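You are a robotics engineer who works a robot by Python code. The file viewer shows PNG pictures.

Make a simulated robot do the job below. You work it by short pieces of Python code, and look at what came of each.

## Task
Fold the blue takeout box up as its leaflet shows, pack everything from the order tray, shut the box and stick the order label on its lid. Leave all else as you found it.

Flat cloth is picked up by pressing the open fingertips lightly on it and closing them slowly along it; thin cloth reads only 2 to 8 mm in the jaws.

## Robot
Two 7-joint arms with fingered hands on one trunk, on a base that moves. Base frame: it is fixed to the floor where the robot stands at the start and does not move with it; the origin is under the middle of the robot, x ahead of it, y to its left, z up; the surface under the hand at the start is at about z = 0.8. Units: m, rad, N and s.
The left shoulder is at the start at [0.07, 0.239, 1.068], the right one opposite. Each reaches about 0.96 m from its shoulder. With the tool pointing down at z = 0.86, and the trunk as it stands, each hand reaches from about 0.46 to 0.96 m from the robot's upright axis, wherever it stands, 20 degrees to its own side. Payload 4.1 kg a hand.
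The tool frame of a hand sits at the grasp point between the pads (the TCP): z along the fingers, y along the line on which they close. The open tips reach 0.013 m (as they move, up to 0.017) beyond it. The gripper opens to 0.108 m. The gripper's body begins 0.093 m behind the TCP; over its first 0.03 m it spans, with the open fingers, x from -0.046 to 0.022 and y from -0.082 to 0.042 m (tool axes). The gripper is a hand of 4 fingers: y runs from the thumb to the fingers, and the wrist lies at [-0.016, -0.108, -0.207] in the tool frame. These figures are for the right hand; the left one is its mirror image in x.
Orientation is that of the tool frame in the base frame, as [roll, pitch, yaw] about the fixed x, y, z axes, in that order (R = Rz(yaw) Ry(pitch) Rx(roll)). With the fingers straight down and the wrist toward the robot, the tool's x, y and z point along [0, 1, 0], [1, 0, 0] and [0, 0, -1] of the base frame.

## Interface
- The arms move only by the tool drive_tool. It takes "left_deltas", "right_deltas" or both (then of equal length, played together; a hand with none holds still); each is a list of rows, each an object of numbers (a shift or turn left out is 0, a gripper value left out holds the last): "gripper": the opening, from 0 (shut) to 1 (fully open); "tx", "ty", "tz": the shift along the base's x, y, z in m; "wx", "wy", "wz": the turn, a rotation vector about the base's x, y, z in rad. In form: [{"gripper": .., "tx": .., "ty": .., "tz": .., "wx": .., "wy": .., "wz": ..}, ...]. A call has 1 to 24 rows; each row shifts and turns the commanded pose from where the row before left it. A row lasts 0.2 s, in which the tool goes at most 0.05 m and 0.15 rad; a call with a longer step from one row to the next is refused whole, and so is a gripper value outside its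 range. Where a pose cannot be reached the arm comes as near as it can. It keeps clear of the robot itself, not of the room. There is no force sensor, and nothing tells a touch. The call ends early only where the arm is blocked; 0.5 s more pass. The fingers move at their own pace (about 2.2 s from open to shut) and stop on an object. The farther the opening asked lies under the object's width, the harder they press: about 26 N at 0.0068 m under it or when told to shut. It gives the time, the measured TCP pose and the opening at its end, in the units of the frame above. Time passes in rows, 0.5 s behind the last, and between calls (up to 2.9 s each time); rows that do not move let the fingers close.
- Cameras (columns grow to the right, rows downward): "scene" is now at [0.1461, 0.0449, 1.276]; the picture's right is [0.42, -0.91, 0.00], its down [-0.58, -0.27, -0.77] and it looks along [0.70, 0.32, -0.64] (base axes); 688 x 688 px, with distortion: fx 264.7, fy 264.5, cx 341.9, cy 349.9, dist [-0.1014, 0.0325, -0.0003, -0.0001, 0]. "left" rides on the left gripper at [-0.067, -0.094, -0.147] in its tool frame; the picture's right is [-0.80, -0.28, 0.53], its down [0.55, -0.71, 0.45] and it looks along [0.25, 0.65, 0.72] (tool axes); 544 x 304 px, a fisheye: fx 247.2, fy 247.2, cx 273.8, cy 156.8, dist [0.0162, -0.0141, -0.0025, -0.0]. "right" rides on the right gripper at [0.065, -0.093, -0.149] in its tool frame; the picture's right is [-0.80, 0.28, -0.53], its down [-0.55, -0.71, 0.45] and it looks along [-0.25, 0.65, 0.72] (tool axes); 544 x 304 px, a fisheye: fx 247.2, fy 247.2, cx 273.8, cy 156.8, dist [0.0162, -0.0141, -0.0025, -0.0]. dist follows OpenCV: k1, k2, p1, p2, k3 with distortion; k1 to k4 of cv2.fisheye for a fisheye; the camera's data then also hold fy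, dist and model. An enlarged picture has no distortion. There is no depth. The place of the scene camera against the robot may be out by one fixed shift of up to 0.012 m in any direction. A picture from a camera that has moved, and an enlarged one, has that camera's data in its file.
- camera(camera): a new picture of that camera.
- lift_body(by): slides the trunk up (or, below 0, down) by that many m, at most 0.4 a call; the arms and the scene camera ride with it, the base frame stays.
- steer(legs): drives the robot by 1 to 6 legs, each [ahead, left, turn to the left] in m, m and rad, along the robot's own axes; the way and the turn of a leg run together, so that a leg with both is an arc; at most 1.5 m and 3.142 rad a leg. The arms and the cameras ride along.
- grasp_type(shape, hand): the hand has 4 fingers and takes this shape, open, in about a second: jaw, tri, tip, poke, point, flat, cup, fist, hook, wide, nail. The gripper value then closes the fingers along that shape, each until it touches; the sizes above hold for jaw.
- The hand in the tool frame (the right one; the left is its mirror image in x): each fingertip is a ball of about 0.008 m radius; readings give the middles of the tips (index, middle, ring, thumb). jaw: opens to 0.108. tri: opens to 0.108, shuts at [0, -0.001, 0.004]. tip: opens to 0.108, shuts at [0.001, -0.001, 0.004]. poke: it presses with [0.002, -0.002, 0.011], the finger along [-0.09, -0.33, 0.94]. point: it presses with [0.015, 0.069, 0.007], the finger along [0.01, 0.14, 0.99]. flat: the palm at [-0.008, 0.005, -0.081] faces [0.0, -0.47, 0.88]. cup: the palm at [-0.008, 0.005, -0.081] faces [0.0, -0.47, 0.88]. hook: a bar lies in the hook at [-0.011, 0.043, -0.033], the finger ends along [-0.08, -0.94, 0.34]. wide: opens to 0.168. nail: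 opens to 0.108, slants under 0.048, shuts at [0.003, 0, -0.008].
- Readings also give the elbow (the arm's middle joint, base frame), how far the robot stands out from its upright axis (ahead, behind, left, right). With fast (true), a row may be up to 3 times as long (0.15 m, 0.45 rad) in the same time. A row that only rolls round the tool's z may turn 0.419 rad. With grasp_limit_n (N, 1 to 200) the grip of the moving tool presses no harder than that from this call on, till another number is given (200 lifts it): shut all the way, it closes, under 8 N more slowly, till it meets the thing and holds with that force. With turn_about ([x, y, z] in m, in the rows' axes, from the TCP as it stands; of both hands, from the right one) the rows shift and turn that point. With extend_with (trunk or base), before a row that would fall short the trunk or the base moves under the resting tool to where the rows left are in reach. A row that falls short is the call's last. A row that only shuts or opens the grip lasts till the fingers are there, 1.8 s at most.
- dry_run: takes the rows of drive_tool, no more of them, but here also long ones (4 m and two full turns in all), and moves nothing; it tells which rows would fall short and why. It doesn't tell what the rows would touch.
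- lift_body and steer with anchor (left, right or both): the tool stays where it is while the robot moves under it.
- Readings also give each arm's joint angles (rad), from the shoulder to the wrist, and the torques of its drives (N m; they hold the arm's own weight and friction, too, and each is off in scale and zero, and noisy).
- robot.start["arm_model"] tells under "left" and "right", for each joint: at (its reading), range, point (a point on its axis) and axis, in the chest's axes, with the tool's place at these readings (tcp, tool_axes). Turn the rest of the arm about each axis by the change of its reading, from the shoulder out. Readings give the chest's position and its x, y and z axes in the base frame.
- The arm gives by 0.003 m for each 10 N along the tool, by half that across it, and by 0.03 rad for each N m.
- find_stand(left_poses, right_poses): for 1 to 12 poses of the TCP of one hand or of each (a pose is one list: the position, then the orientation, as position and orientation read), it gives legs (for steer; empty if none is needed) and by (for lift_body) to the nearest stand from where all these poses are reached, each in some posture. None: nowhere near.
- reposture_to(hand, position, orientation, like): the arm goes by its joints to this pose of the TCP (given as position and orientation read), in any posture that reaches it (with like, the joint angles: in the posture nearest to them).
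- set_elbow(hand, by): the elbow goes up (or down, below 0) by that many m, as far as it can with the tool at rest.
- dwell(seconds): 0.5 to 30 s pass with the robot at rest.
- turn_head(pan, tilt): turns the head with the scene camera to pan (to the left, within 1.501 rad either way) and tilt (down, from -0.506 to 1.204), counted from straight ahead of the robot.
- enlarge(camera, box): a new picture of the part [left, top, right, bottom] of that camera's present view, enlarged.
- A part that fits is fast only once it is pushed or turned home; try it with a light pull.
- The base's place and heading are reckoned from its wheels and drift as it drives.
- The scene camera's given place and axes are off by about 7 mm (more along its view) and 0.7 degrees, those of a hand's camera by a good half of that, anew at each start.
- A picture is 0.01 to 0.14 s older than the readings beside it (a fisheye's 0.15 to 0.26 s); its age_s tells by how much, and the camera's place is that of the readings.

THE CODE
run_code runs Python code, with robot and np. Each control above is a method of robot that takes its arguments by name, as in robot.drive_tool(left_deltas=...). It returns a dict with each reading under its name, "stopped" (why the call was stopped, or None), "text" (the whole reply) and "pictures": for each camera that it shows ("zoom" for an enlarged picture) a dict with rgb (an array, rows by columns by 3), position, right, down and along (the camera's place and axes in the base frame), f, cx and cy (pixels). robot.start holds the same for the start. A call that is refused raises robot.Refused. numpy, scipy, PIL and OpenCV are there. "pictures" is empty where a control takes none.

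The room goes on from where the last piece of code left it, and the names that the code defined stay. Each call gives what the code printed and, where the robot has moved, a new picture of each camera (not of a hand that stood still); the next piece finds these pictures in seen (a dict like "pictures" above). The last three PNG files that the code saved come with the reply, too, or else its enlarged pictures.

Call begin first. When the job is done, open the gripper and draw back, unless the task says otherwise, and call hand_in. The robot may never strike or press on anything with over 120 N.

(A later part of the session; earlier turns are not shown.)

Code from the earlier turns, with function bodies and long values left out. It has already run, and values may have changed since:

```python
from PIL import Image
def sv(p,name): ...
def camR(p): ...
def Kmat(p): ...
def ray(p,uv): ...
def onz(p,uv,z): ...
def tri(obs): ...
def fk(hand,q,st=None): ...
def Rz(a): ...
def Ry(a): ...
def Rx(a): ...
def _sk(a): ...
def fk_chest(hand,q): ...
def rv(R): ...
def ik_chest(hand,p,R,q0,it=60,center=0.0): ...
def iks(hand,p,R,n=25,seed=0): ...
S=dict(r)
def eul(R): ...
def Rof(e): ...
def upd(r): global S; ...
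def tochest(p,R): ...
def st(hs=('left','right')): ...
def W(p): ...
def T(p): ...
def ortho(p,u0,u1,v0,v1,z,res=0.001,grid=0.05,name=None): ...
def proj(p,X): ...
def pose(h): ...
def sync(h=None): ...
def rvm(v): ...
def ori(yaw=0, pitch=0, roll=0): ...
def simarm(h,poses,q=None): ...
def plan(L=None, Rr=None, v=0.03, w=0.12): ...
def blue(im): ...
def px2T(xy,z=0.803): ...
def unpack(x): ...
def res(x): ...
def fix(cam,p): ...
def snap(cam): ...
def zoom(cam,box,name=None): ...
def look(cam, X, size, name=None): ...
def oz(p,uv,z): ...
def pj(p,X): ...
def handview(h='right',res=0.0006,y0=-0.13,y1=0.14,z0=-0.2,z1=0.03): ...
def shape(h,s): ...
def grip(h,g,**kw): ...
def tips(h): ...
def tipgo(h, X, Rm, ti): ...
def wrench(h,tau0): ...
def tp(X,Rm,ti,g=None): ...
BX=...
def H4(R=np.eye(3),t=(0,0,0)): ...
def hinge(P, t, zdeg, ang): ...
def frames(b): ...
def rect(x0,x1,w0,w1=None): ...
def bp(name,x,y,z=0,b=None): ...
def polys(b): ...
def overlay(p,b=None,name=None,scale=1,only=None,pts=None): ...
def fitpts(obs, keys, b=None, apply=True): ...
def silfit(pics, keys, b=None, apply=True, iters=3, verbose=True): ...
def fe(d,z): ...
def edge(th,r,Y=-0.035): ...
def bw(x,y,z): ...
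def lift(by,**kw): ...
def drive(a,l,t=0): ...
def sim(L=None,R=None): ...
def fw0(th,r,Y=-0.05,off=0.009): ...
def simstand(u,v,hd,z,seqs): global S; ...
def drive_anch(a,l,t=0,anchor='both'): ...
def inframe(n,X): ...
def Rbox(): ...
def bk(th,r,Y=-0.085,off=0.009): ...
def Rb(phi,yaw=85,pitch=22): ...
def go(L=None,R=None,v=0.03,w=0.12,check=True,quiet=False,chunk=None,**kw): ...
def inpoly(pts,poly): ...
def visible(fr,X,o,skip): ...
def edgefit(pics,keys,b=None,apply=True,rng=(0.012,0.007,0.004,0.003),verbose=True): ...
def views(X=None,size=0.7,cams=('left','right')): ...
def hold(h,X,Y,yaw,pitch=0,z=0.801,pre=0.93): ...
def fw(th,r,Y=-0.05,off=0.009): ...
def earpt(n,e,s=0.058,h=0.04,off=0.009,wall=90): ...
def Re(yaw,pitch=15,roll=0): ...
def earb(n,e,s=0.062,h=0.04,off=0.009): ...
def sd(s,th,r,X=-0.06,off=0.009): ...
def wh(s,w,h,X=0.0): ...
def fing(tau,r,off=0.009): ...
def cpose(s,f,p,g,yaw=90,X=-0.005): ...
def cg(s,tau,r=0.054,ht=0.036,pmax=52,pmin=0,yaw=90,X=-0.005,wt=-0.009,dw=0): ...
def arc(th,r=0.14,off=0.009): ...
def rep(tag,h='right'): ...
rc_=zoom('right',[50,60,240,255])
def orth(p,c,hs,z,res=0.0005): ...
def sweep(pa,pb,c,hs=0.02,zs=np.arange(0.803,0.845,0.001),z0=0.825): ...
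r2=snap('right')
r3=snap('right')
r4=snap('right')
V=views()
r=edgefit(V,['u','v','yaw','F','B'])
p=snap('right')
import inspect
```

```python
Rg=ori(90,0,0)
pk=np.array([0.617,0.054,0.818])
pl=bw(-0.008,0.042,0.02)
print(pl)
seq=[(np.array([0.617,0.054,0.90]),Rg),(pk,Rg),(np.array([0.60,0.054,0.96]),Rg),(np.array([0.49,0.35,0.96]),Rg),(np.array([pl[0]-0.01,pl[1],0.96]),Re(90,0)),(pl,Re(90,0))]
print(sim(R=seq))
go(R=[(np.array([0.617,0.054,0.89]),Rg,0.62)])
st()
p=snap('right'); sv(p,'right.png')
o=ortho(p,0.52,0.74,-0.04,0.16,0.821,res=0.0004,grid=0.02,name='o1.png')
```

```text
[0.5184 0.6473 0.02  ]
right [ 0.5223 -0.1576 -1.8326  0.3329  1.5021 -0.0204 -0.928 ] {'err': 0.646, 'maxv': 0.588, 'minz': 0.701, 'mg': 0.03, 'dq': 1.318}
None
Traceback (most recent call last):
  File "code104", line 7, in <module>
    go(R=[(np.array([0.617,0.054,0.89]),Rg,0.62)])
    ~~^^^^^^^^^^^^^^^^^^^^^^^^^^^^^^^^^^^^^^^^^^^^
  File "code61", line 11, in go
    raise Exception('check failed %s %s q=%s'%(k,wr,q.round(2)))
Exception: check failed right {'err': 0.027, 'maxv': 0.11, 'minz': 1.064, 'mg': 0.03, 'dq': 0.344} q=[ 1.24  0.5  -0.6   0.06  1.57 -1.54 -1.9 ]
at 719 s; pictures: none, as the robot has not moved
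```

```python
def seqpick(c,Rg,Xb,Yb,zb,Rp):
    pl=bw(Xb,Yb,zb)
    c=np.array(c)
    return [(np.array([c[0],c[1],0.90]),Rg),(c,Rg),(np.array([c[0],c[1],0.96]),Rg),(np.array([0.50,0.38,0.96]),Rp),(np.array([pl[0],pl[1],0.96]),Rp),(pl,Rp)]
s1=seqpick([0.617,0.054,0.818],ori(90),-0.008,0.042,0.82,Re(90,0))
s2=seqpick([0.679,0.206,0.818],ori(-4),-0.008,-0.042,0.82,Re(90,0))
s3=seqpick([0.597,0.191,0.817],ori(-7),-0.01,0,0.84,Re(0,0))
for u in [-0.134,-0.08,-0.04]:
  for v in [0.435,0.35]:
    for z in [1.297,1.2]:
        print(u,v,z)
        for s in (s1,s2,s3): print('   ',simstand(u,v,0,z,[('right',s)]))
print(S.keys())
```

```text
]
  right [ 1.24 -0.17 -1.05  0.85  1.32 -0.98 -0.54] 0.0 0.236 elb [0.32 0.27 1.07]
    None
  right [ 0.81  0.32 -0.52  1.49  0.27 -1.52  0.75] 0.0 0.489 elb [0.3  0.05 0.97]
  right [ 0.73  0.3  -0.57  1.38  0.21 -1.34  0.77] 0.0 0.668 elb [0.28 0.05 0.94]
  right [ 0.88  0.34 -0.48  1.54  0.31 -1.63  0.74] 0.0 0.373 elb [0.32 0.05 1.  ]
  right [ 0.91  0.37 -0.6   1.82  1.27 -1.57 -0.35] 0.0 0.435 elb [0.32 0.04 1.01]
  right [ 1.15  0.03 -0.73  1.36  1.15 -1.41 -0.35] 0.0 0.429 elb [0.35 0.19 1.06]
  right [ 1.   -0.02 -0.84  1.2   1.07 -1.21 -0.52] 0.0 0.378 elb [0.31 0.2  1.  ]
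    None
  right [ 0.64  0.35 -0.51  1.82  0.19 -1.71  0.82] 0.0 0.301 elb [0.25 0.02 0.93]
  right [ 0.54  0.34 -0.57  1.71  0.12 -1.51  0.85] 0.0 0.496 elb [0.22 0.02 0.9 ]
  right [ 0.73  0.35 -0.46  1.87  0.24 -1.84  0.81] 0.0 0.17 elb [0.28 0.03 0.95]
  right [ 0.85  0.2  -0.85  1.98  0.26 -1.97  1.14] 0.0 0.033 elb [0.3  0.1  0.97]
  right [ 1.17 -0.23 -0.95  1.28  0.26 -1.75  1.3 ] 0.0 0.176 elb [0.31 0.29 1.05]
  right [ 1.02 -0.23 -1.11  1.14  0.19 -1.53  1.36] 0.0 0.167 elb [0.28 0.28 1.  ]
    None
-0.04 0.435 1.297
  right [ 0.8   0.91 -0.68  1.16  1.79 -1.4  -1.38] 0.0 0.603 elb [ 0.29 -0.06  1.16]
  right [ 0.79  0.78 -0.71  0.93  1.74 -1.35 -1.55] 0.0 0.653 elb [ 0.31 -0.02  1.13]
  right [ 0.84  0.98 -0.66  1.26  1.82 -1.45 -1.28] 0.0 0.552 elb [ 0.29 -0.07  1.19]
  right [ 0.85  0.75 -0.93  1.99  1.39 -1.15 -0.4 ] 0.0 0.525 elb [ 0.32 -0.01  1.14]
  right [ 1.11  0.16 -1.08  1.48  1.21 -1.09 -0.23] 0.0 0.557 elb [0.39 0.23 1.14]
  right [ 0.97  0.05 -1.19  1.2   1.18 -0.9  -0.44] 0.0 0.454 elb [0.35 0.26 1.08]
    None
  right [ 0.57  0.45 -0.52  1.57  0.26 -1.33  0.72] 0.0 0.672 elb [0.27 0.07 1.02]
  right [ 0.52  0.4  -0.56  1.4   0.2  -1.13  0.73] 0.0 0.801 elb [0.25 0.08 1.  ]
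  right [ 0.63  0.47 -0.48  1.67  0.31 -1.47  0.71] 0.0 0.536 elb [0.29 0.06 1.04]
  right [ 0.72  0.63 -0.73  1.98  1.3  -1.35 -0.44] 0.0 0.534 elb [0.3  0.02 1.08]
  right [ 0.92  0.26 -0.89  1.66  1.14 -1.29 -0.32] 0.0 0.657 elb [0.36 0.17 1.09]
  right [ 0.79  0.18 -0.99  1.41  1.07 -1.08 -0.53] 0.0 0.584 elb [0.32 0.19 1.04]
    None
  right [ 0.39  0.49 -0.5   1.86  0.19 -1.47  0.8 ] 0.0 0.541 elb [0.21 0.04 0.99]
  right [ 0.33  0.45 -0.55  1.69  0.1  -1.25  0.82] 0.0 0.753 elb [0.18 0.05 0.97]
  right [ 0.46  0.51 -0.46  1.96  0.25 -1.61  0.79] 0.0 0.393 elb [0.23 0.03 1.01]
  right [ 0.48  0.26 -0.79  2.11  0.02 -1.83  0.93] 0.0 0.178 elb [0.23 0.13 0.98]
  right [ 0.74 -0.15 -0.96  1.56 -0.05 -1.76  1.14] 0.0 0.245 elb [0.28 0.31 1.02]
  right [ 0.63 -0.12 -1.08  1.35 -0.11 -1.49  1.25] 0.0 0.278 elb [0.25 0.29 1.  ]
    None
-0.04 0.435 1.2
  right [ 0.83  0.97 -0.55  1.3   1.79 -1.54 -1.22] 0.0 0.466 elb [ 0.29 -0.08  1.09]
  right [ 0.78  0.89 -0.59  1.19  1.73 -1.47 -1.34] 0.0 0.541 elb [ 0.29 -0.06  1.06]
  right [ 0.89  1.02 -0.52  1.34  1.83 -1.61 -1.14] 0.0 0.399 elb [ 0.29 -0.08  1.12]
  right [ 0.93  0.76 -0.77  2.06  1.5  -1.31 -0.3 ] 0.0 0.452 elb [ 0.34 -0.01  1.07]
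  right [ 1.23  0.19 -0.98  1.57  1.28 -1.22 -0.14] 0.0 0.59 elb [0.41 0.23 1.09]
  right [ 1.06  0.13 -1.11  1.42  1.17 -1.05 -0.28] 0.0 0.529 elb [0.38 0.24 1.02]
    None
  right [ 0.67  0.47 -0.43  1.7   0.33 -1.56  0.69] 0.0 0.448 elb [0.3  0.06 0.95]
  right [ 0.58  0.43 -0.49  1.6   0.26 -1.38  0.7 ] 0.0 0.631 elb [0.27 0.07 0.92]
  right [ 0.75  0.48 -0.39  1.75  0.39 -1.68  0.69] 0.0 0.325 elb [0.32 0.06 0.98]
  right [ 0.77  0.54 -0.5   2.05  1.36 -1.62 -0.34] 0.0 0.384 elb [0.32 0.05 0.99]
  right [ 0.99  0.21 -0.71  1.74  1.17 -1.51 -0.24] 0.0 0.501 elb [0.38 0.19 1.02]
  right [ 0.82  0.18 -0.84  1.59  1.04 -1.31 -0.42] 0.0 0.58 elb [0.33 0.19 0.96]
    None
  right [ 0.51  0.5  -0.41  2.    0.28 -1.71  0.77] 0.0 0.296 elb [0.25 0.04 0.92]
  right [ 0.4   0.48 -0.47  1.89  0.19 -1.51  0.77] 0.0 0.5 elb [0.21 0.04 0.89]
  right [ 0.6   0.51 -0.36  2.05  0.35 -1.85  0.76] 0.0 0.155 elb [0.28 0.04 0.94]
  right [ 0.84  0.51 -0.92  2.28  0.45 -1.97  1.32] 0.0 0.041 elb [0.34 0.07 0.99]
  right [ 1.12  0.04 -1.09  1.74  0.42 -1.9   1.47] 0.0 0.103 elb [0.38 0.27 1.04]
  right [ 0.98  0.05 -1.26  1.61  0.29 -1.69  1.52] 0.0 0.321 elb [0.35 0.26 0.99]
    None
-0.04 0.35 1.297
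  right [ 0.81  0.86 -0.74  1.33  1.73 -1.3  -1.18] 0.0 0.704 elb [ 0.3  -0.13  1.15]
  right [ 0.77  0.75 -0.77  1.14  1.7  -1.24 -1.33] 0.0 0.763 elb [ 0.31 -0.1   1.12]
  right [ 0.85  0.92 -0.71  1.42  1.77 -1.36 -1.09] 0.0 0.652 elb [ 0.3  -0.14  1.18]
  right [ 0.93  0.58 -1.01  1.91  1.29 -1.13 -0.27] 0.0 0.603 elb [ 0.36 -0.03  1.13]
  right [ 1.22 -0.06 -1.1   1.19  1.23 -1.04 -0.27] 0.0 0.344 elb [0.38 0.23 1.16]
  right [ 1.1  -0.21 -1.18  0.8   1.28 -0.84 -0.56] 0.0 0.188 elb [0.34 0.28 1.12]
    None
  right [ 0.63  0.32 -0.6   1.52  0.16 -1.39  0.81] 0.0 0.622 elb [0.29 0.03 1.02]
  right [ 0.58  0.28 -0.65  1.35  0.1  -1.18  0.84] 0.0 0.683 elb [0.27 0.04 1.  ]
  right [ 0.69  0.33 -0.56  1.62  0.21 -1.52  0.79] 0.0 0.484 elb [0.31 0.03 1.03]
  right [ 0.79  0.45 -0.81  1.9   1.19 -1.35 -0.34] 0.0 0.615 elb [0.33 0.   1.07]
  right [ 1.01  0.07 -0.92  1.45  1.09 -1.24 -0.31] 0.0 0.469 elb [0.37 0.17 1.1 ]
  right [ 0.89 -0.01 -1.02  1.17  1.06 -1.02 -0.52] 0.0 0.388 elb [0.33 0.19 1.06]
    None
  right [ 0.46  0.35 -0.6   1.82  0.07 -1.54  0.88] 0.0 0.468 elb [0.23 0.01 0.98]
  right [ 0.39  0.33 -0.66  1.65  0.   -1.32  0.91] 0.0 0.683 elb [0.2  0.01 0.97]
  right [ 0.53  0.36 -0.56  1.91  0.13 -1.69  0.86] 0.0 0.318 elb [0.25 0.01 1.  ]
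  right [ 0.55  0.09 -0.87  1.95 -0.06 -1.85  0.99] 0.0 0.16 elb [0.25 0.12 0.98]
  right [ 0.85 -0.34 -0.96  1.25 -0.07 -1.66  1.21] 0.0 0.066 elb [0.28 0.3  1.06]
  right [ 0.75 -0.33 -1.09  1.02 -0.1  -1.39  1.32] 0.0 0.07 elb [0.25 0.29 1.04]
    None
-0.04 0.35 1.2
  right [ 0.85  0.91 -0.6   1.46  1.74 -1.45 -1.03] 0.0 0.555 elb [ 0.3  -0.14  1.08]
  right [ 0.78  0.84 -0.64  1.36  1.67 -1.38 -1.15] 0.0 0.632 elb [ 0.3  -0.13  1.05]
  right [ 0.91  0.95 -0.56  1.5   1.78 -1.52 -0.96] 0.0 0.489 elb [ 0.31 -0.15  1.11]
  right [ 1.02  0.59 -0.87  1.99  1.39 -1.29 -0.18] 0.0 0.528 elb [ 0.38 -0.02  1.07]
  right [ 1.33 -0.01 -1.    1.29  1.28 -1.16 -0.18] 0.0 0.388 elb [0.4  0.23 1.11]
  right [ 1.16 -0.09 -1.12  1.11  1.21 -0.99 -0.34] 0.0 0.308 elb [0.37 0.24 1.05]
    None
  right [ 0.73  0.33 -0.52  1.66  0.24 -1.61  0.78] 0.0 0.401 elb [0.32 0.03 0.95]
  right [ 0.64  0.31 -0.58  1.55  0.17 -1.42  0.8 ] 0.0 0.585 elb [0.29 0.04 0.92]
  right [ 0.81  0.34 -0.48  1.71  0.29 -1.73  0.77] 0.0 0.279 elb [0.34 0.04 0.98]
  right [ 0.85  0.37 -0.59  1.97  1.24 -1.61 -0.26] 0.0 0.398 elb [0.35 0.03 0.99]
  right [ 1.08  0.03 -0.75  1.53  1.09 -1.45 -0.24] 0.0 0.435 elb [0.38 0.18 1.03]
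  right [ 0.91  0.   -0.87  1.38  1.   -1.25 -0.41] 0.0 0.402 elb [0.34 0.18 0.97]
    None
  right [ 0.58  0.36 -0.52  1.96  0.16 -1.78  0.84] 0.0 0.227 elb [0.27 0.01 0.91]
  right [ 0.47  0.35 -0.59  1.84  0.08 -1.58  0.87] 0.0 0.432 elb [0.23 0.01 0.89]
  right [ 0.67  0.35 -0.47  2.01  0.22 -1.92  0.83] 0.0 0.086 elb [0.3  0.02 0.94]
  right [ 0.99  0.37 -1.06  2.15  0.47 -1.97  1.47] 0.0 0.04 elb [0.37 0.05 1.02]
  right [ 1.26 -0.12 -1.15  1.47  0.49 -1.79  1.54] 0.0 0.213 elb [0.37 0.26 1.08]
  right [ 1.12 -0.14 -1.32  1.33  0.38 -1.59  1.6 ] 0.0 0.266 elb [0.35 0.25 1.02]
    None
dict_keys(['stopped', 'text', 'clock', 'left_position', 'left_orientation', 'left_finger_gap', 'left_shape', 'left_fingertips', 'left_joint angles', 'left_joint torques', 'left_elbow', 'right_position', 'right_orientation', 'right_finger_gap', 'right_shape', 'right_fingertips', 'right_joint angles', 'right_joint torques', 'right_elbow', 'trunk travel left (down, up)', 'robot x, y, heading', 'stands out', 'chest position', 'chest axes', 'head pan, tilt', 'pictures', 'left hand out of reach, approached as far as the arm can', 'right hand out of reach, approached as far as the arm can', "left joints allow a turn about the tool's z of", 'taken', "right joints allow a turn about the tool's z of"])
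at 719 s; pictures: none, as the robot has not moved
```

```python
drive(0.09,0,0)
sync('left'); sync('right')
st()
Rg=ori(90,0,0)
go(R=[(np.array([0.617,0.054,0.95]),Rg,0.62),(np.array([0.617,0.054,0.88]),Rg,0.62)])
st()
p=snap('right'); sv(p,'right.png')
o=ortho(p,0.52,0.74,-0.04,0.16,0.821,res=0.0004,grid=0.02,name='o1.png')
print(tips('right'))
```

```text
base [-0.0473  0.4357] -0.17216812861901815
left p [0.3726 0.8806 1.0184] e [3.007 0.005 1.729] gap 0.0424 elb [-0.05  0.93  1.03] q [ 0.18  0.76 -0.11  2.27  0.51 -1.47  0.56]
right p [0.6833 0.1071 0.9487] e [ 3.139 -0.002  2.278] gap 0.1042 elb [0.27 0.01 1.1 ] q [ 0.63  0.76 -0.17  1.29  1.06 -1.25 -0.41]
out [0.822, 0.289, 0.581, 0.566] chest [-0.1198, 0.4192, 1.2969] base [-0.1266, 0.4196, 0.182]
right at [0.6154 0.0538 0.8818] err mm [-1.6 -0.2  1.8] deg [ 0.1 -0.1 -0.2] gap 0.0679 elb [ 0.28 -0.02  1.11]
left p [0.3712 0.88   1.0195] e [3.002 0.005 1.73 ] gap 0.0424 elb [-0.05  0.93  1.03] q [ 0.18  0.76 -0.11  2.27  0.51 -1.47  0.56]
right p [0.595  0.1661 0.8818] e [ 3.139  0.002 -2.96 ] gap 0.0679 elb [0.28 0.03 1.11] q [ 0.69  0.72 -0.3   1.14  1.46 -1.61 -1.39]
out [0.722, 0.289, 0.581, 0.541] chest [-0.1208, 0.4182, 1.2969] base [-0.1267, 0.4195, 0.182]
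[[0.6059 0.0949 0.8783]
 [0.6249 0.0959 0.8778]
 [0.6435 0.0954 0.882 ]
 [0.6194 0.0123 0.8781]]
at 724 s; pictures: scene, right, left, right.png, o1.png
```

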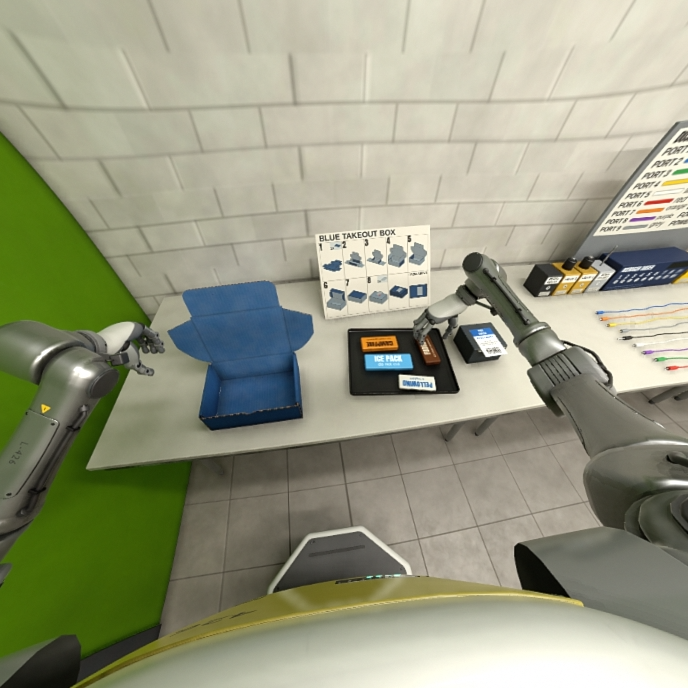

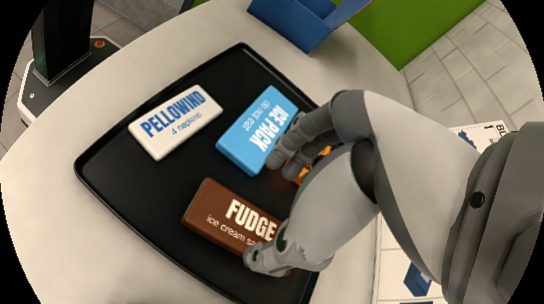

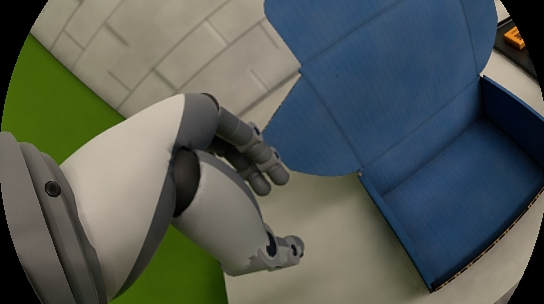

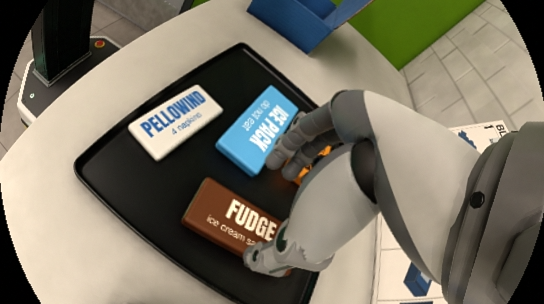

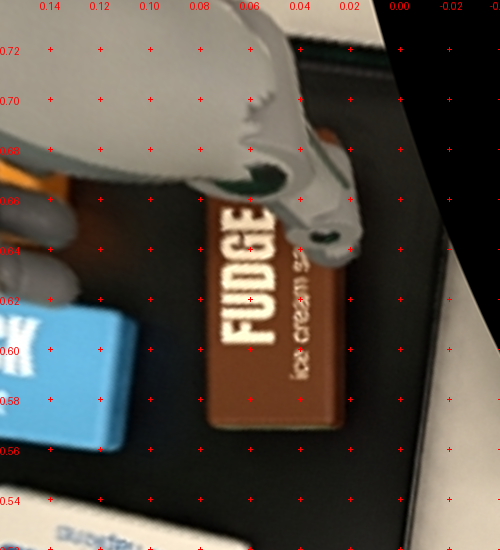

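```python
go(R=[(np.array([0.618,0.052,0.84]),Rg),(np.array([0.618,0.052,0.818]),Rg)],v=0.02)
print(tips('right'))
grip('right',0.0,grasp_limit_n=8)
robot.dwell(seconds=0.7)
upd(robot.dwell(seconds=0.5)); st(); print(tips('right'))
p=snap('right'); sv(p,'a.png')
go(R=[(np.array([0.618,0.052,0.86]),Rg)],v=0.015)
print(tips('right'))
```

```text
right at [0.6177 0.0511 0.8165] err mm [-0.3 -0.9 -1.5] deg [ 0.1 -0.1 -0.2] gap 0.0679 elb [0.3  0.01 1.09]
[[0.6083 0.0922 0.813 ]
 [0.6278 0.092  0.8131]
 [0.6459 0.0927 0.8167]
 [0.6217 0.0096 0.8128]]
left p [0.3713 0.8801 1.0194] e [3.002 0.005 1.73 ] gap 0.0424 elb [-0.05  0.93  1.03] q [ 0.18  0.76 -0.11  2.27  0.51 -1.47  0.56]
right p [0.5954 0.1646 0.8173] e [ 3.139  0.002 -2.96 ] gap 0.0469 elb [0.29 0.06 1.09] q [ 0.71  0.65 -0.34  0.94  1.42 -1.53 -1.54]
out [0.719, 0.289, 0.581, 0.538] chest [-0.1207, 0.4183, 1.2968] base [-0.1267, 0.4195, 0.182]
[[0.6074 0.0822 0.8124]
 [0.6252 0.0819 0.813 ]
 [0.6431 0.0827 0.8164]
 [0.6185 0.0186 0.8141]]
right at [0.6157 0.0525 0.8608] err mm [-2.3  0.5  0.8] deg [ 0.  -0.1 -0.2] gap 0.047 elb [ 0.29 -0.01  1.1 ]
[[0.6076 0.0825 0.8558]
 [0.6254 0.0822 0.8564]
 [0.6433 0.0829 0.8599]
 [0.6187 0.0188 0.8577]]
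at 730 s; pictures: scene, right, a.png
```

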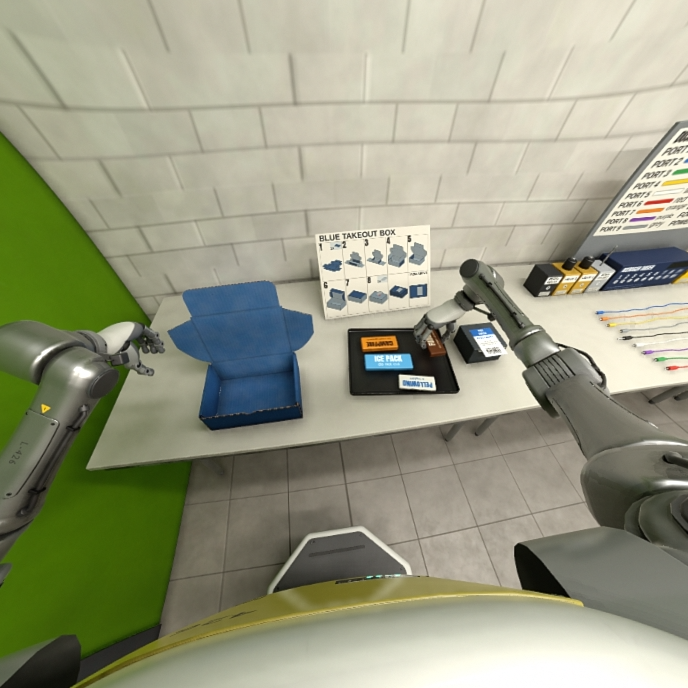

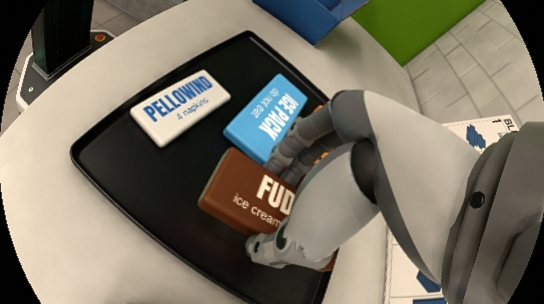

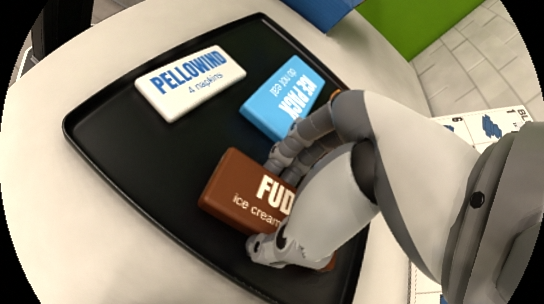

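```python
Rp=Re(90,0)
pl=bw(-0.008,0.042,0.818)
go(R=[(np.array([0.60,0.052,0.95]),Rg),(np.array([0.49,0.30,0.95]),Rg),(np.array([0.49,0.60,0.95]),Rp),(np.array([pl[0]-0.005,pl[1],0.93]),Rp)],v=0.035)
p=snap('right'); overlay(p,name='a.png',scale=2)
p=snap('left'); overlay(p,name='b.png',scale=2)
```

```text
right at [0.513  0.6466 0.9305] err mm [-0.4 -0.7  0.5] deg [ 0.4  0.1 -0.1] gap 0.0469 elb [0.36 0.24 1.09]
at 735 s; pictures: scene, right, a.png, b.png
```

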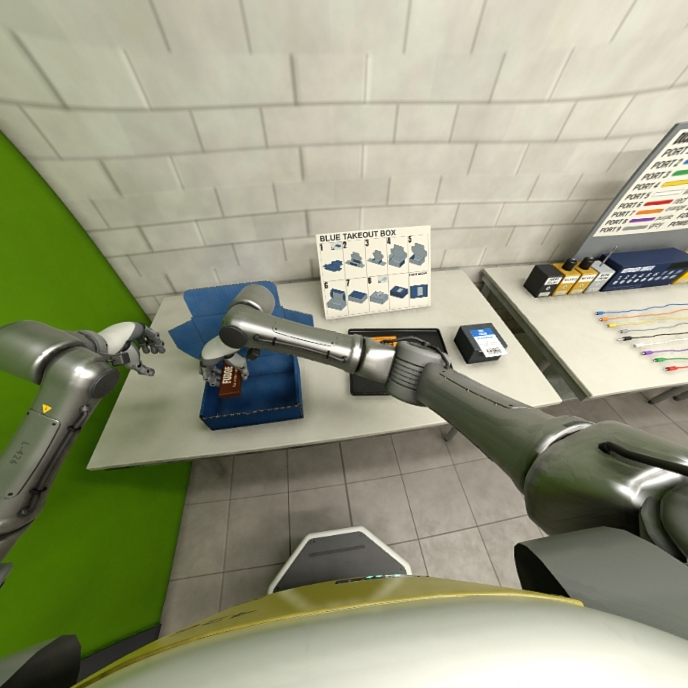

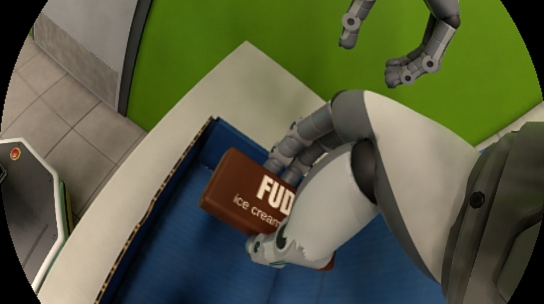

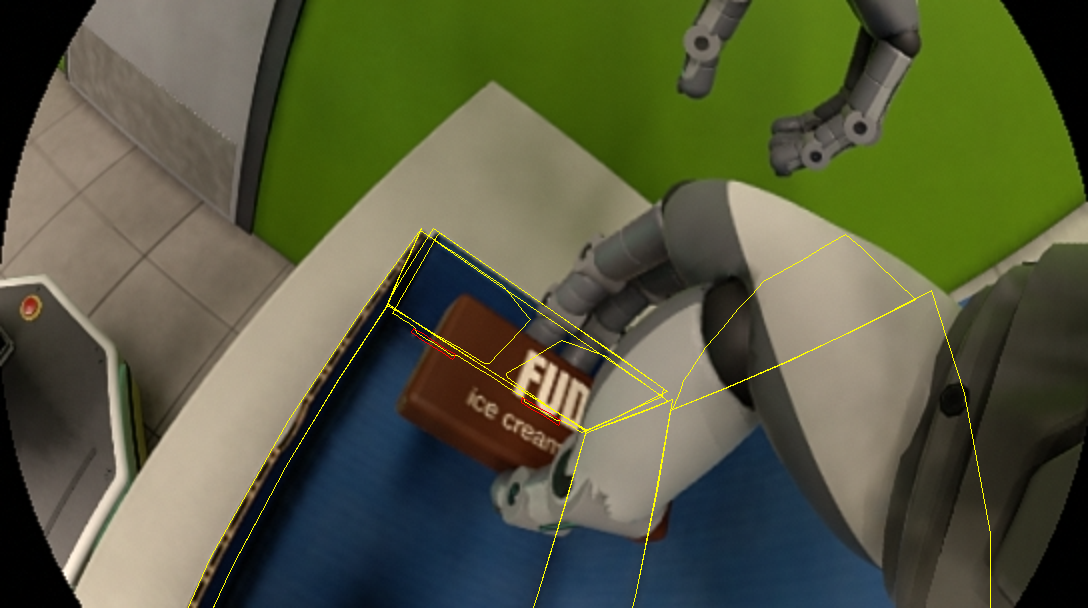

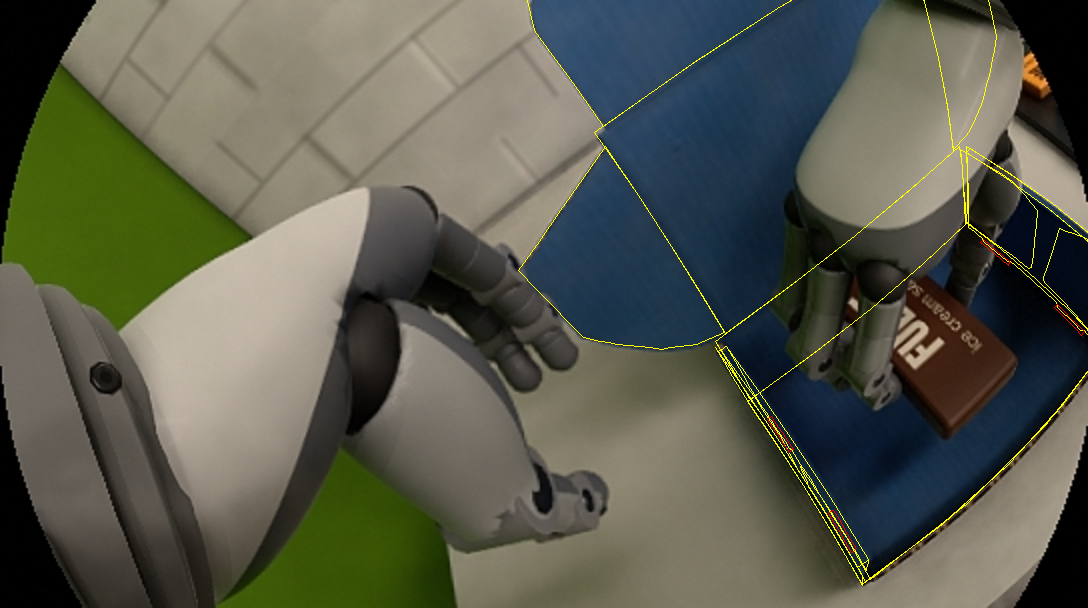

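```python
go(R=[(bw(-0.008,0.042,0.86),Rp),(bw(-0.008,0.042,0.818),Rp)],v=0.02)
grip('right',0.62)
print(tips('right'))
go(R=[(bw(-0.008,0.042,0.86),Rp),(bw(-0.03,0.042,0.95),Rp)],v=0.025)
p=snap('right'); overlay(p,name='a.png',scale=2)
```

```text
right at [0.5192 0.6489 0.8183] err mm [0.8 1.6 0.3] deg [ 0.4  0.2 -0.1] gap 0.0461 elb [0.33 0.26 1.06]
[[0.5087 0.69   0.8132]
 [0.5274 0.6903 0.8138]
 [0.5459 0.6902 0.8175]
 [0.5243 0.6071 0.8148]]
right at [0.4931 0.6454 0.9509] err mm [-3.3 -1.3  0.9] deg [ 0.  -0.2 -0.3] gap 0.0681 elb [0.36 0.23 1.09]
at 740 s; pictures: scene, right, a.png
```

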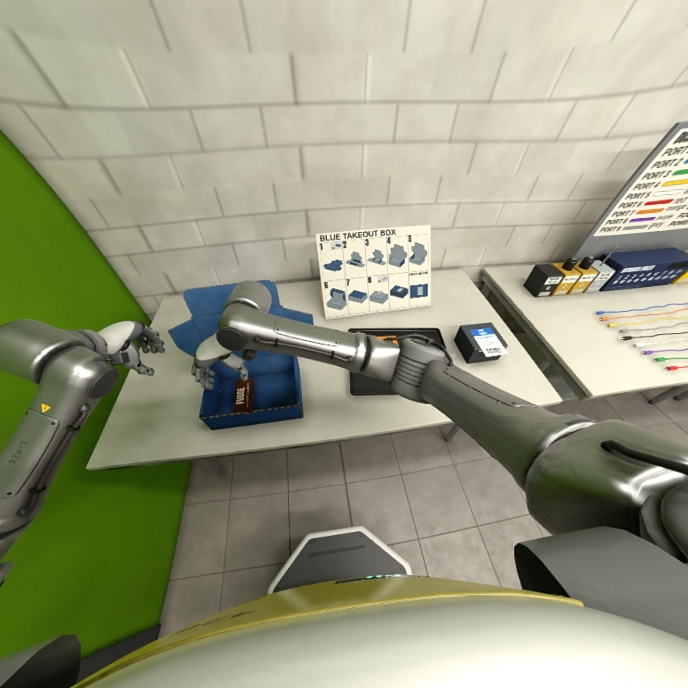

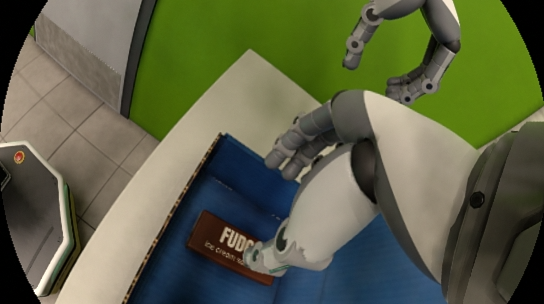

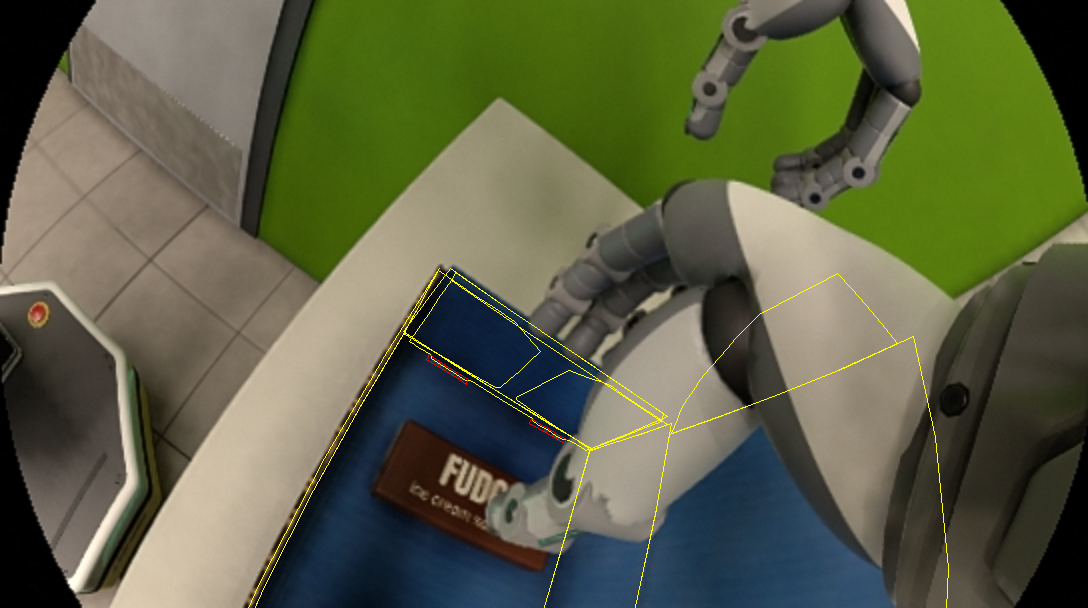

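```python
Rg=ori(-4,0,0)
go(R=[(np.array([0.48,0.50,0.96]),ori(80)),(np.array([0.50,0.30,0.96]),ori(40)),(np.array([0.66,0.218,0.93]),Rg,0.55),(np.array([0.681,0.218,0.87]),Rg,0.55)],v=0.035)
p=snap('right'); 
o=ortho(p,0.54,0.76,0.10,0.32,0.821,res=0.0004,grid=0.02,name='o1.png')
print(tips('right'))
z=look('scene',np.array([0.65,0.2,0.83]),0.3,'b.png')
```

```text
right at [0.6798 0.2165 0.871 ] err mm [-1.2 -1.5  1. ] deg [ 0.1 -0.  -0.2] gap 0.0592 elb [0.27 0.06 1.02]
[[0.7167 0.2217 0.8669]
 [0.7169 0.205  0.8671]
 [0.715  0.1855 0.8696]
 [0.643  0.2148 0.8682]]
at 744 s; pictures: scene, right, o1.png, b.png
```

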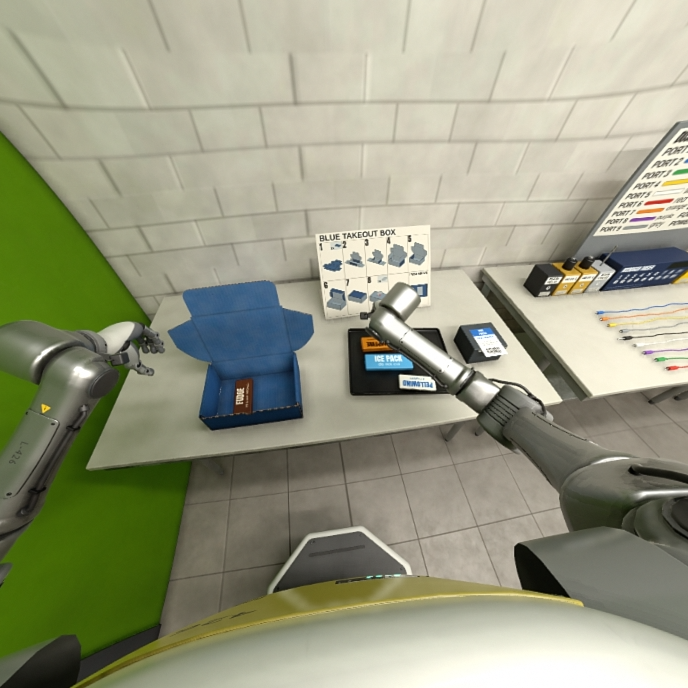

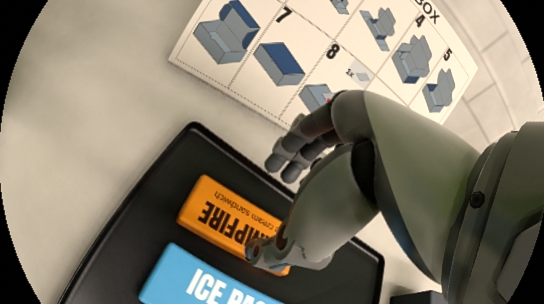

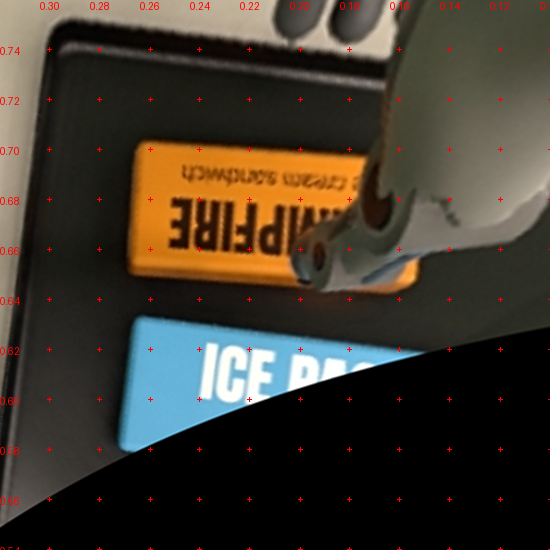

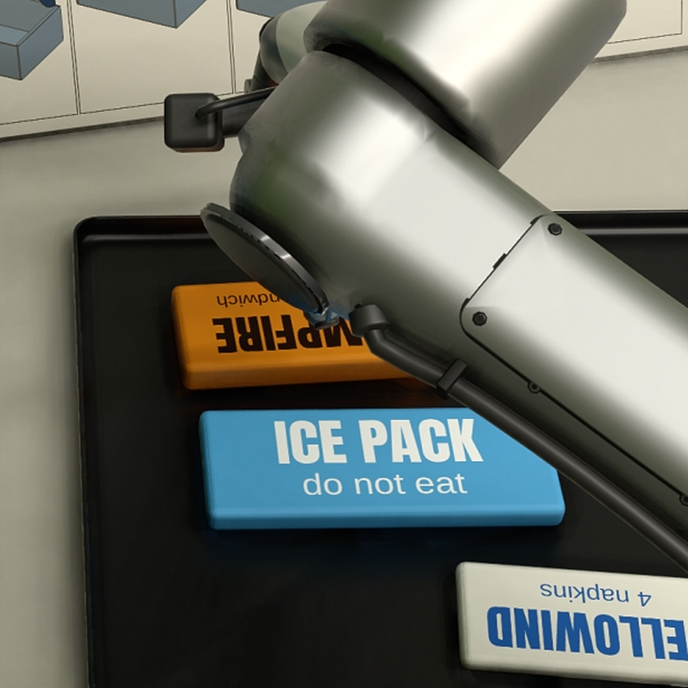

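```python
go(R=[(np.array([0.6765,0.220,0.835]),Rg)],v=0.02)
print(tips('right'))
go(R=[(np.array([0.6765,0.220,0.8185]),Rg)],v=0.01)
print(tips('right'))
grip('right',0.0,grasp_limit_n=8)
upd(robot.dwell(seconds=0.7)); print(tips('right'),S['right_finger_gap'])
p=snap('right'); sv(p,'a.png')
go(R=[(np.array([0.6765,0.220,0.86]),Rg)],v=0.015)
print(tips('right'))
```

```text
right at [0.6762 0.2198 0.8365] err mm [-0.3 -0.2  1.5] deg [ 0.  -0.2 -0.3] gap 0.0592 elb [0.25 0.07 1.01]
[[0.7131 0.2249 0.8325]
 [0.7132 0.2082 0.8327]
 [0.7113 0.1887 0.8352]
 [0.6393 0.218  0.8336]]
right at [0.6763 0.2208 0.8193] err mm [-0.2  0.8  0.8] deg [-0.1 -0.  -0.3] gap 0.0591 elb [0.25 0.07 1.01]
[[0.7131 0.2259 0.8152]
 [0.7133 0.2092 0.8154]
 [0.7114 0.1897 0.818 ]
 [0.6394 0.219  0.8165]]
[[0.7082 0.2264 0.8148]
 [0.7061 0.2089 0.8151]
 [0.7057 0.1909 0.8194]
 [0.6434 0.2203 0.8163]] 0.0477
right at [0.677  0.2194 0.8605] err mm [ 0.5 -0.6  0.5] deg [-0.1 -0.  -0.2] gap 0.0473 elb [0.26 0.06 1.02]
[[0.7088 0.2255 0.856 ]
 [0.7068 0.208  0.8563]
 [0.7063 0.19   0.8606]
 [0.644  0.2193 0.8575]]
at 749 s; pictures: scene, right, a.png
```

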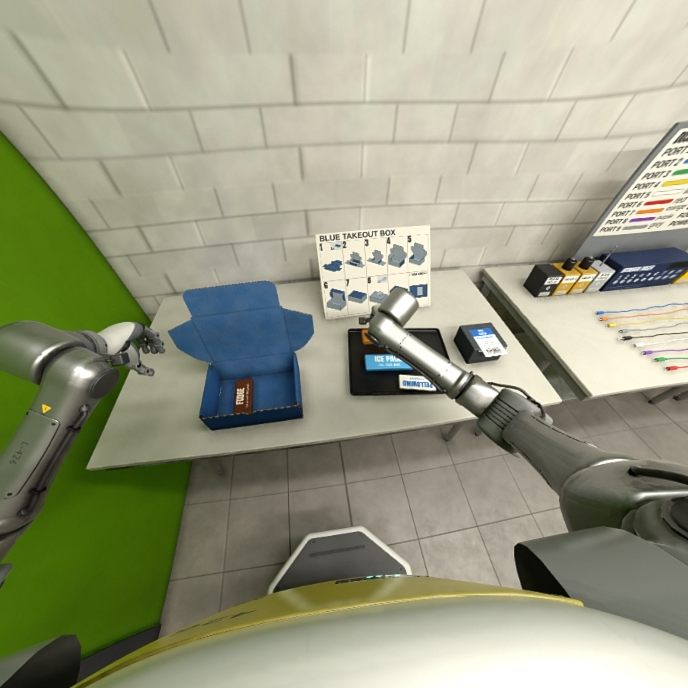

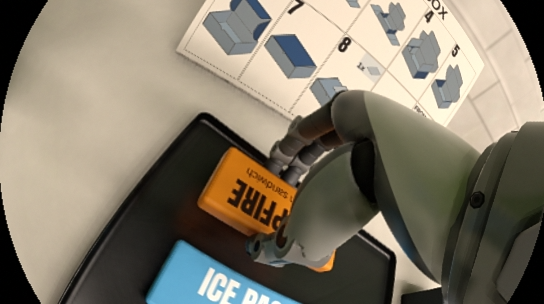

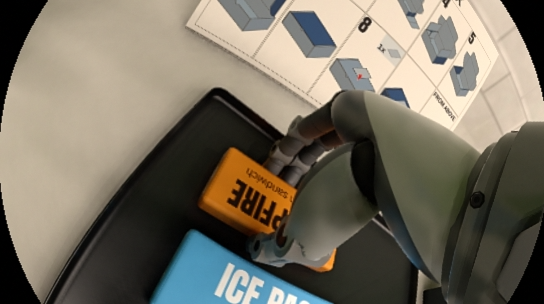

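```python
go(R=[(np.array([0.65,0.22,0.95]),Rg),(np.array([0.50,0.28,0.95]),ori(45)),(np.array([0.49,0.45,0.95]),Rp),(bw(-0.012,-0.039,0.93),Rp),(bw(-0.008,-0.039,0.90),Rp)],v=0.035)
p=snap('left'); overlay(p,name='b.png',scale=2)
go(R=[(bw(-0.008,-0.039,0.85),Rp),(bw(-0.008,-0.039,0.8185),Rp)],v=0.02)
grip('right',0.56)
print(tips('right'))
go(R=[(bw(-0.008,-0.039,0.86),Rp),(bw(-0.03,-0.039,0.95),Rp)],v=0.025)
p=snap('right'); overlay(p,name='a.png',scale=2)
```

```text
right at [0.5207 0.5663 0.9002] err mm [ 0.1 -0.   0.2] deg [-0.1  0.1 -0.1] gap 0.0476 elb [0.35 0.17 1.07]
right at [0.5184 0.5659 0.8185] err mm [-2.1 -0.4  0. ] deg [-0.1 -0.  -0.2] gap 0.0472 elb [0.33 0.18 1.05]
[[0.5087 0.6021 0.8144]
 [0.527  0.6024 0.8146]
 [0.5443 0.6045 0.8192]
 [0.5236 0.5272 0.8159]]
right at [0.4974 0.5644 0.9494] err mm [-1.1 -1.3 -0.6] deg [ 0.  -0.1 -0.4] gap 0.0608 elb [0.36 0.16 1.08]
at 759 s; pictures: scene, right, b.png, a.png
```

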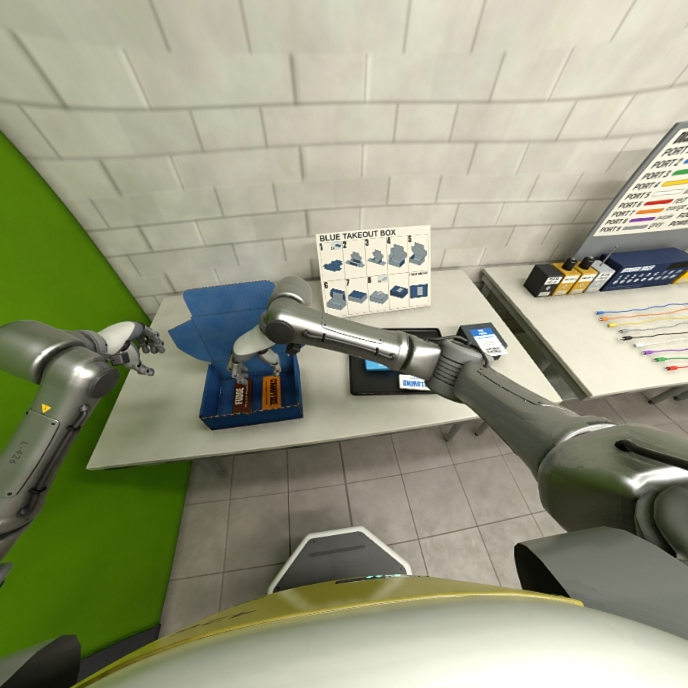

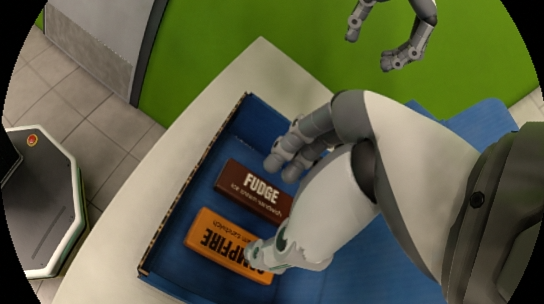

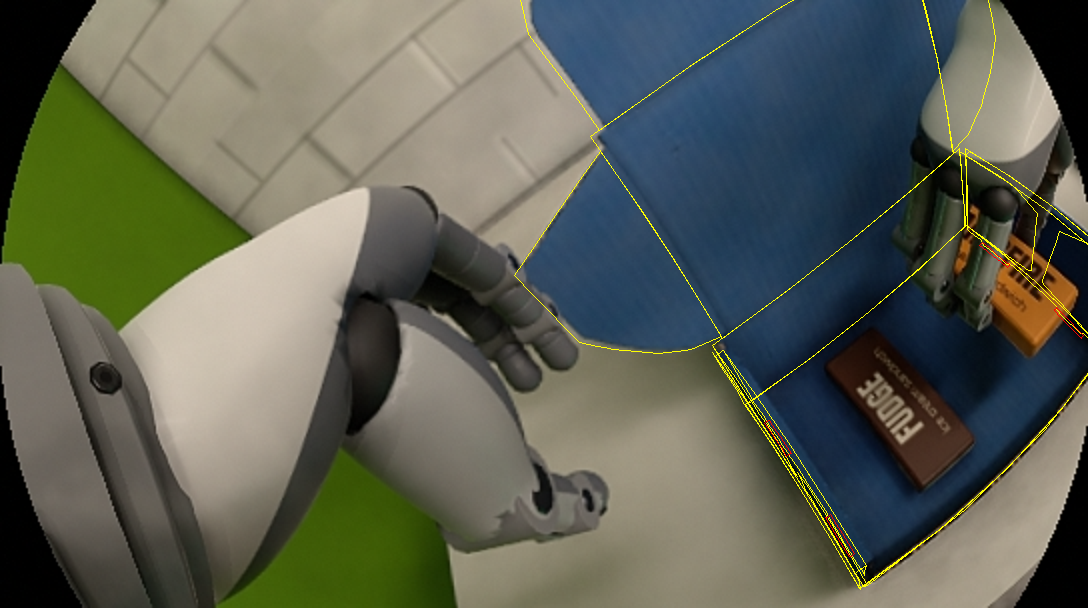

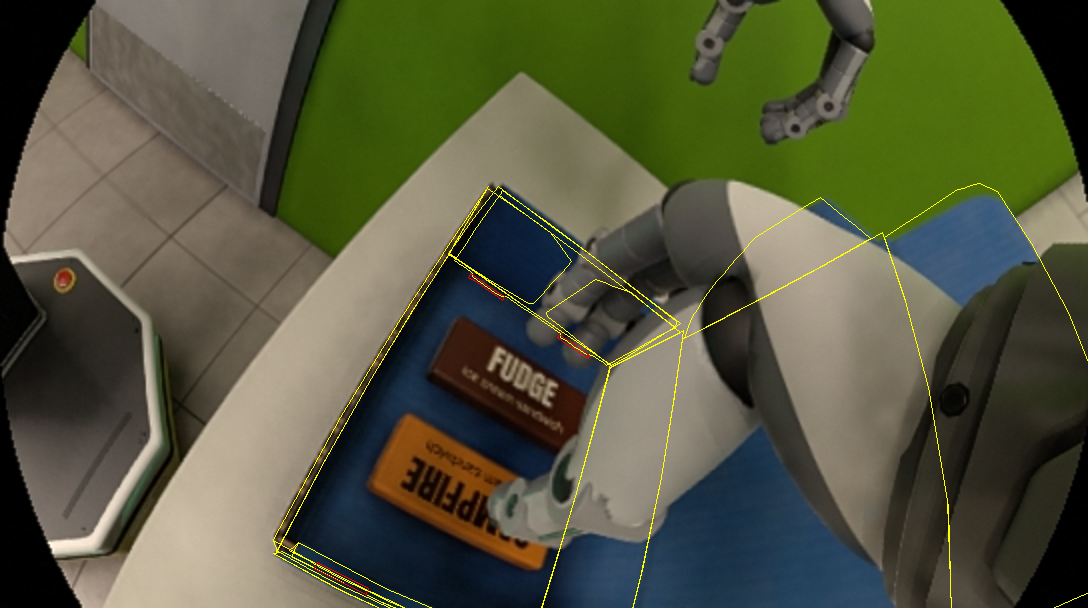

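```python
Rg=ori(-7,0,0)
go(R=[(np.array([0.48,0.45,0.96]),ori(70)),(np.array([0.50,0.30,0.96]),ori(35)),(np.array([0.58,0.20,0.93]),Rg,0.64),(np.array([0.597,0.198,0.87]),Rg,0.64)],v=0.035)
p=snap('right'); 
o=ortho(p,0.46,0.68,0.08,0.32,0.8165,res=0.0004,grid=0.02,name='o1.png')
print(tips('right'))
```

```text
right at [0.5975 0.1965 0.8697] err mm [ 0.5 -1.5 -0.3] deg [-0.3  0.1 -0.4] gap 0.0696 elb [0.2  0.02 1.  ]
[[0.6404 0.1999 0.8646]
 [0.6376 0.1822 0.8659]
 [0.6358 0.1638 0.8698]
 [0.5544 0.1968 0.8659]]
at 763 s; pictures: scene, right, o1.png
```

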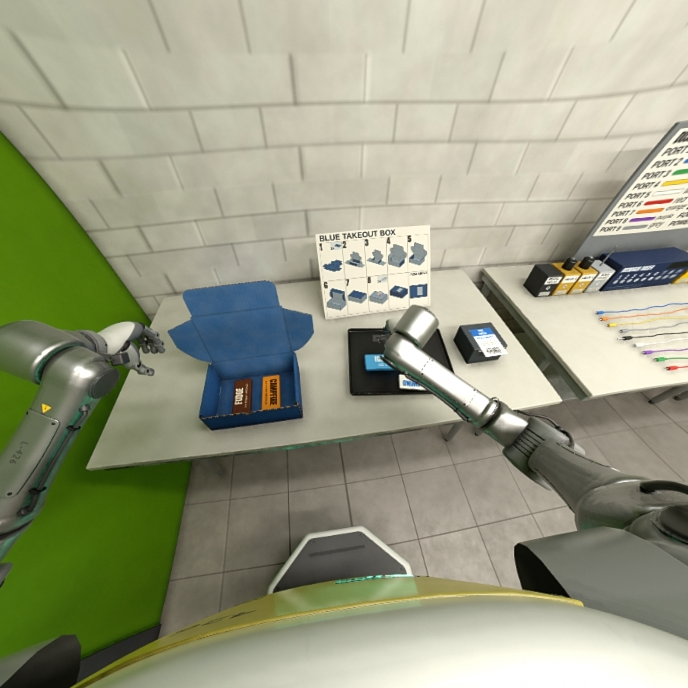

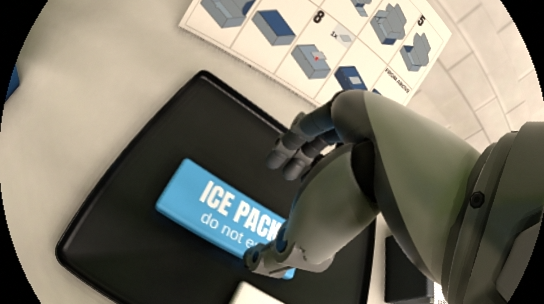

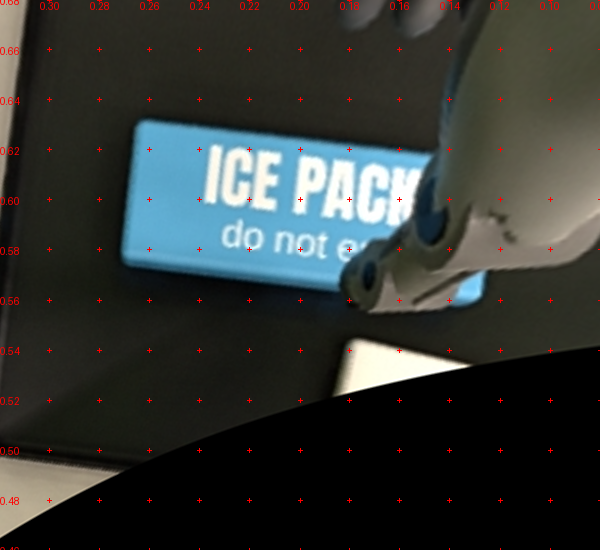

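```python
go(R=[(np.array([0.5965,0.200,0.835]),Rg)],v=0.02)
go(R=[(np.array([0.5965,0.200,0.8165]),Rg)],v=0.01)
print(tips('right'))
grip('right',0.0,grasp_limit_n=10)
upd(robot.dwell(seconds=0.7)); print(tips('right'),S['right_finger_gap'])
p=snap('right'); sv(p,'a.png')
go(R=[(np.array([0.5965,0.200,0.86]),Rg)],v=0.015)
print(tips('right'))
```

```text
right at [0.5963 0.1993 0.8345] err mm [-0.2 -0.7 -0.5] deg [-0.4 -0.  -0.3] gap 0.0696 elb [0.19 0.03 0.99]
right at [0.5964 0.1996 0.8163] err mm [-0.1 -0.4 -0.2] deg [-0.4 -0.2 -0.3] gap 0.0697 elb [0.19 0.03 0.99]
[[0.6393 0.2031 0.8114]
 [0.637  0.1836 0.8129]
 [0.6347 0.1669 0.8166]
 [0.5533 0.1997 0.8124]]
[[0.6313 0.2041 0.8126]
 [0.6284 0.1859 0.8127]
 [0.6268 0.1683 0.816 ]
 [0.5605 0.2012 0.8132]] 0.0535
right at [0.5946 0.1991 0.8608] err mm [-1.9 -0.9  0.8] deg [-0.4 -0.2 -0.3] gap 0.0535 elb [0.2  0.02 1.  ]
[[0.6295 0.2034 0.8573]
 [0.6267 0.1852 0.8574]
 [0.625  0.1676 0.8607]
 [0.5588 0.2005 0.8579]]
at 767 s; pictures: scene, right, a.png
```

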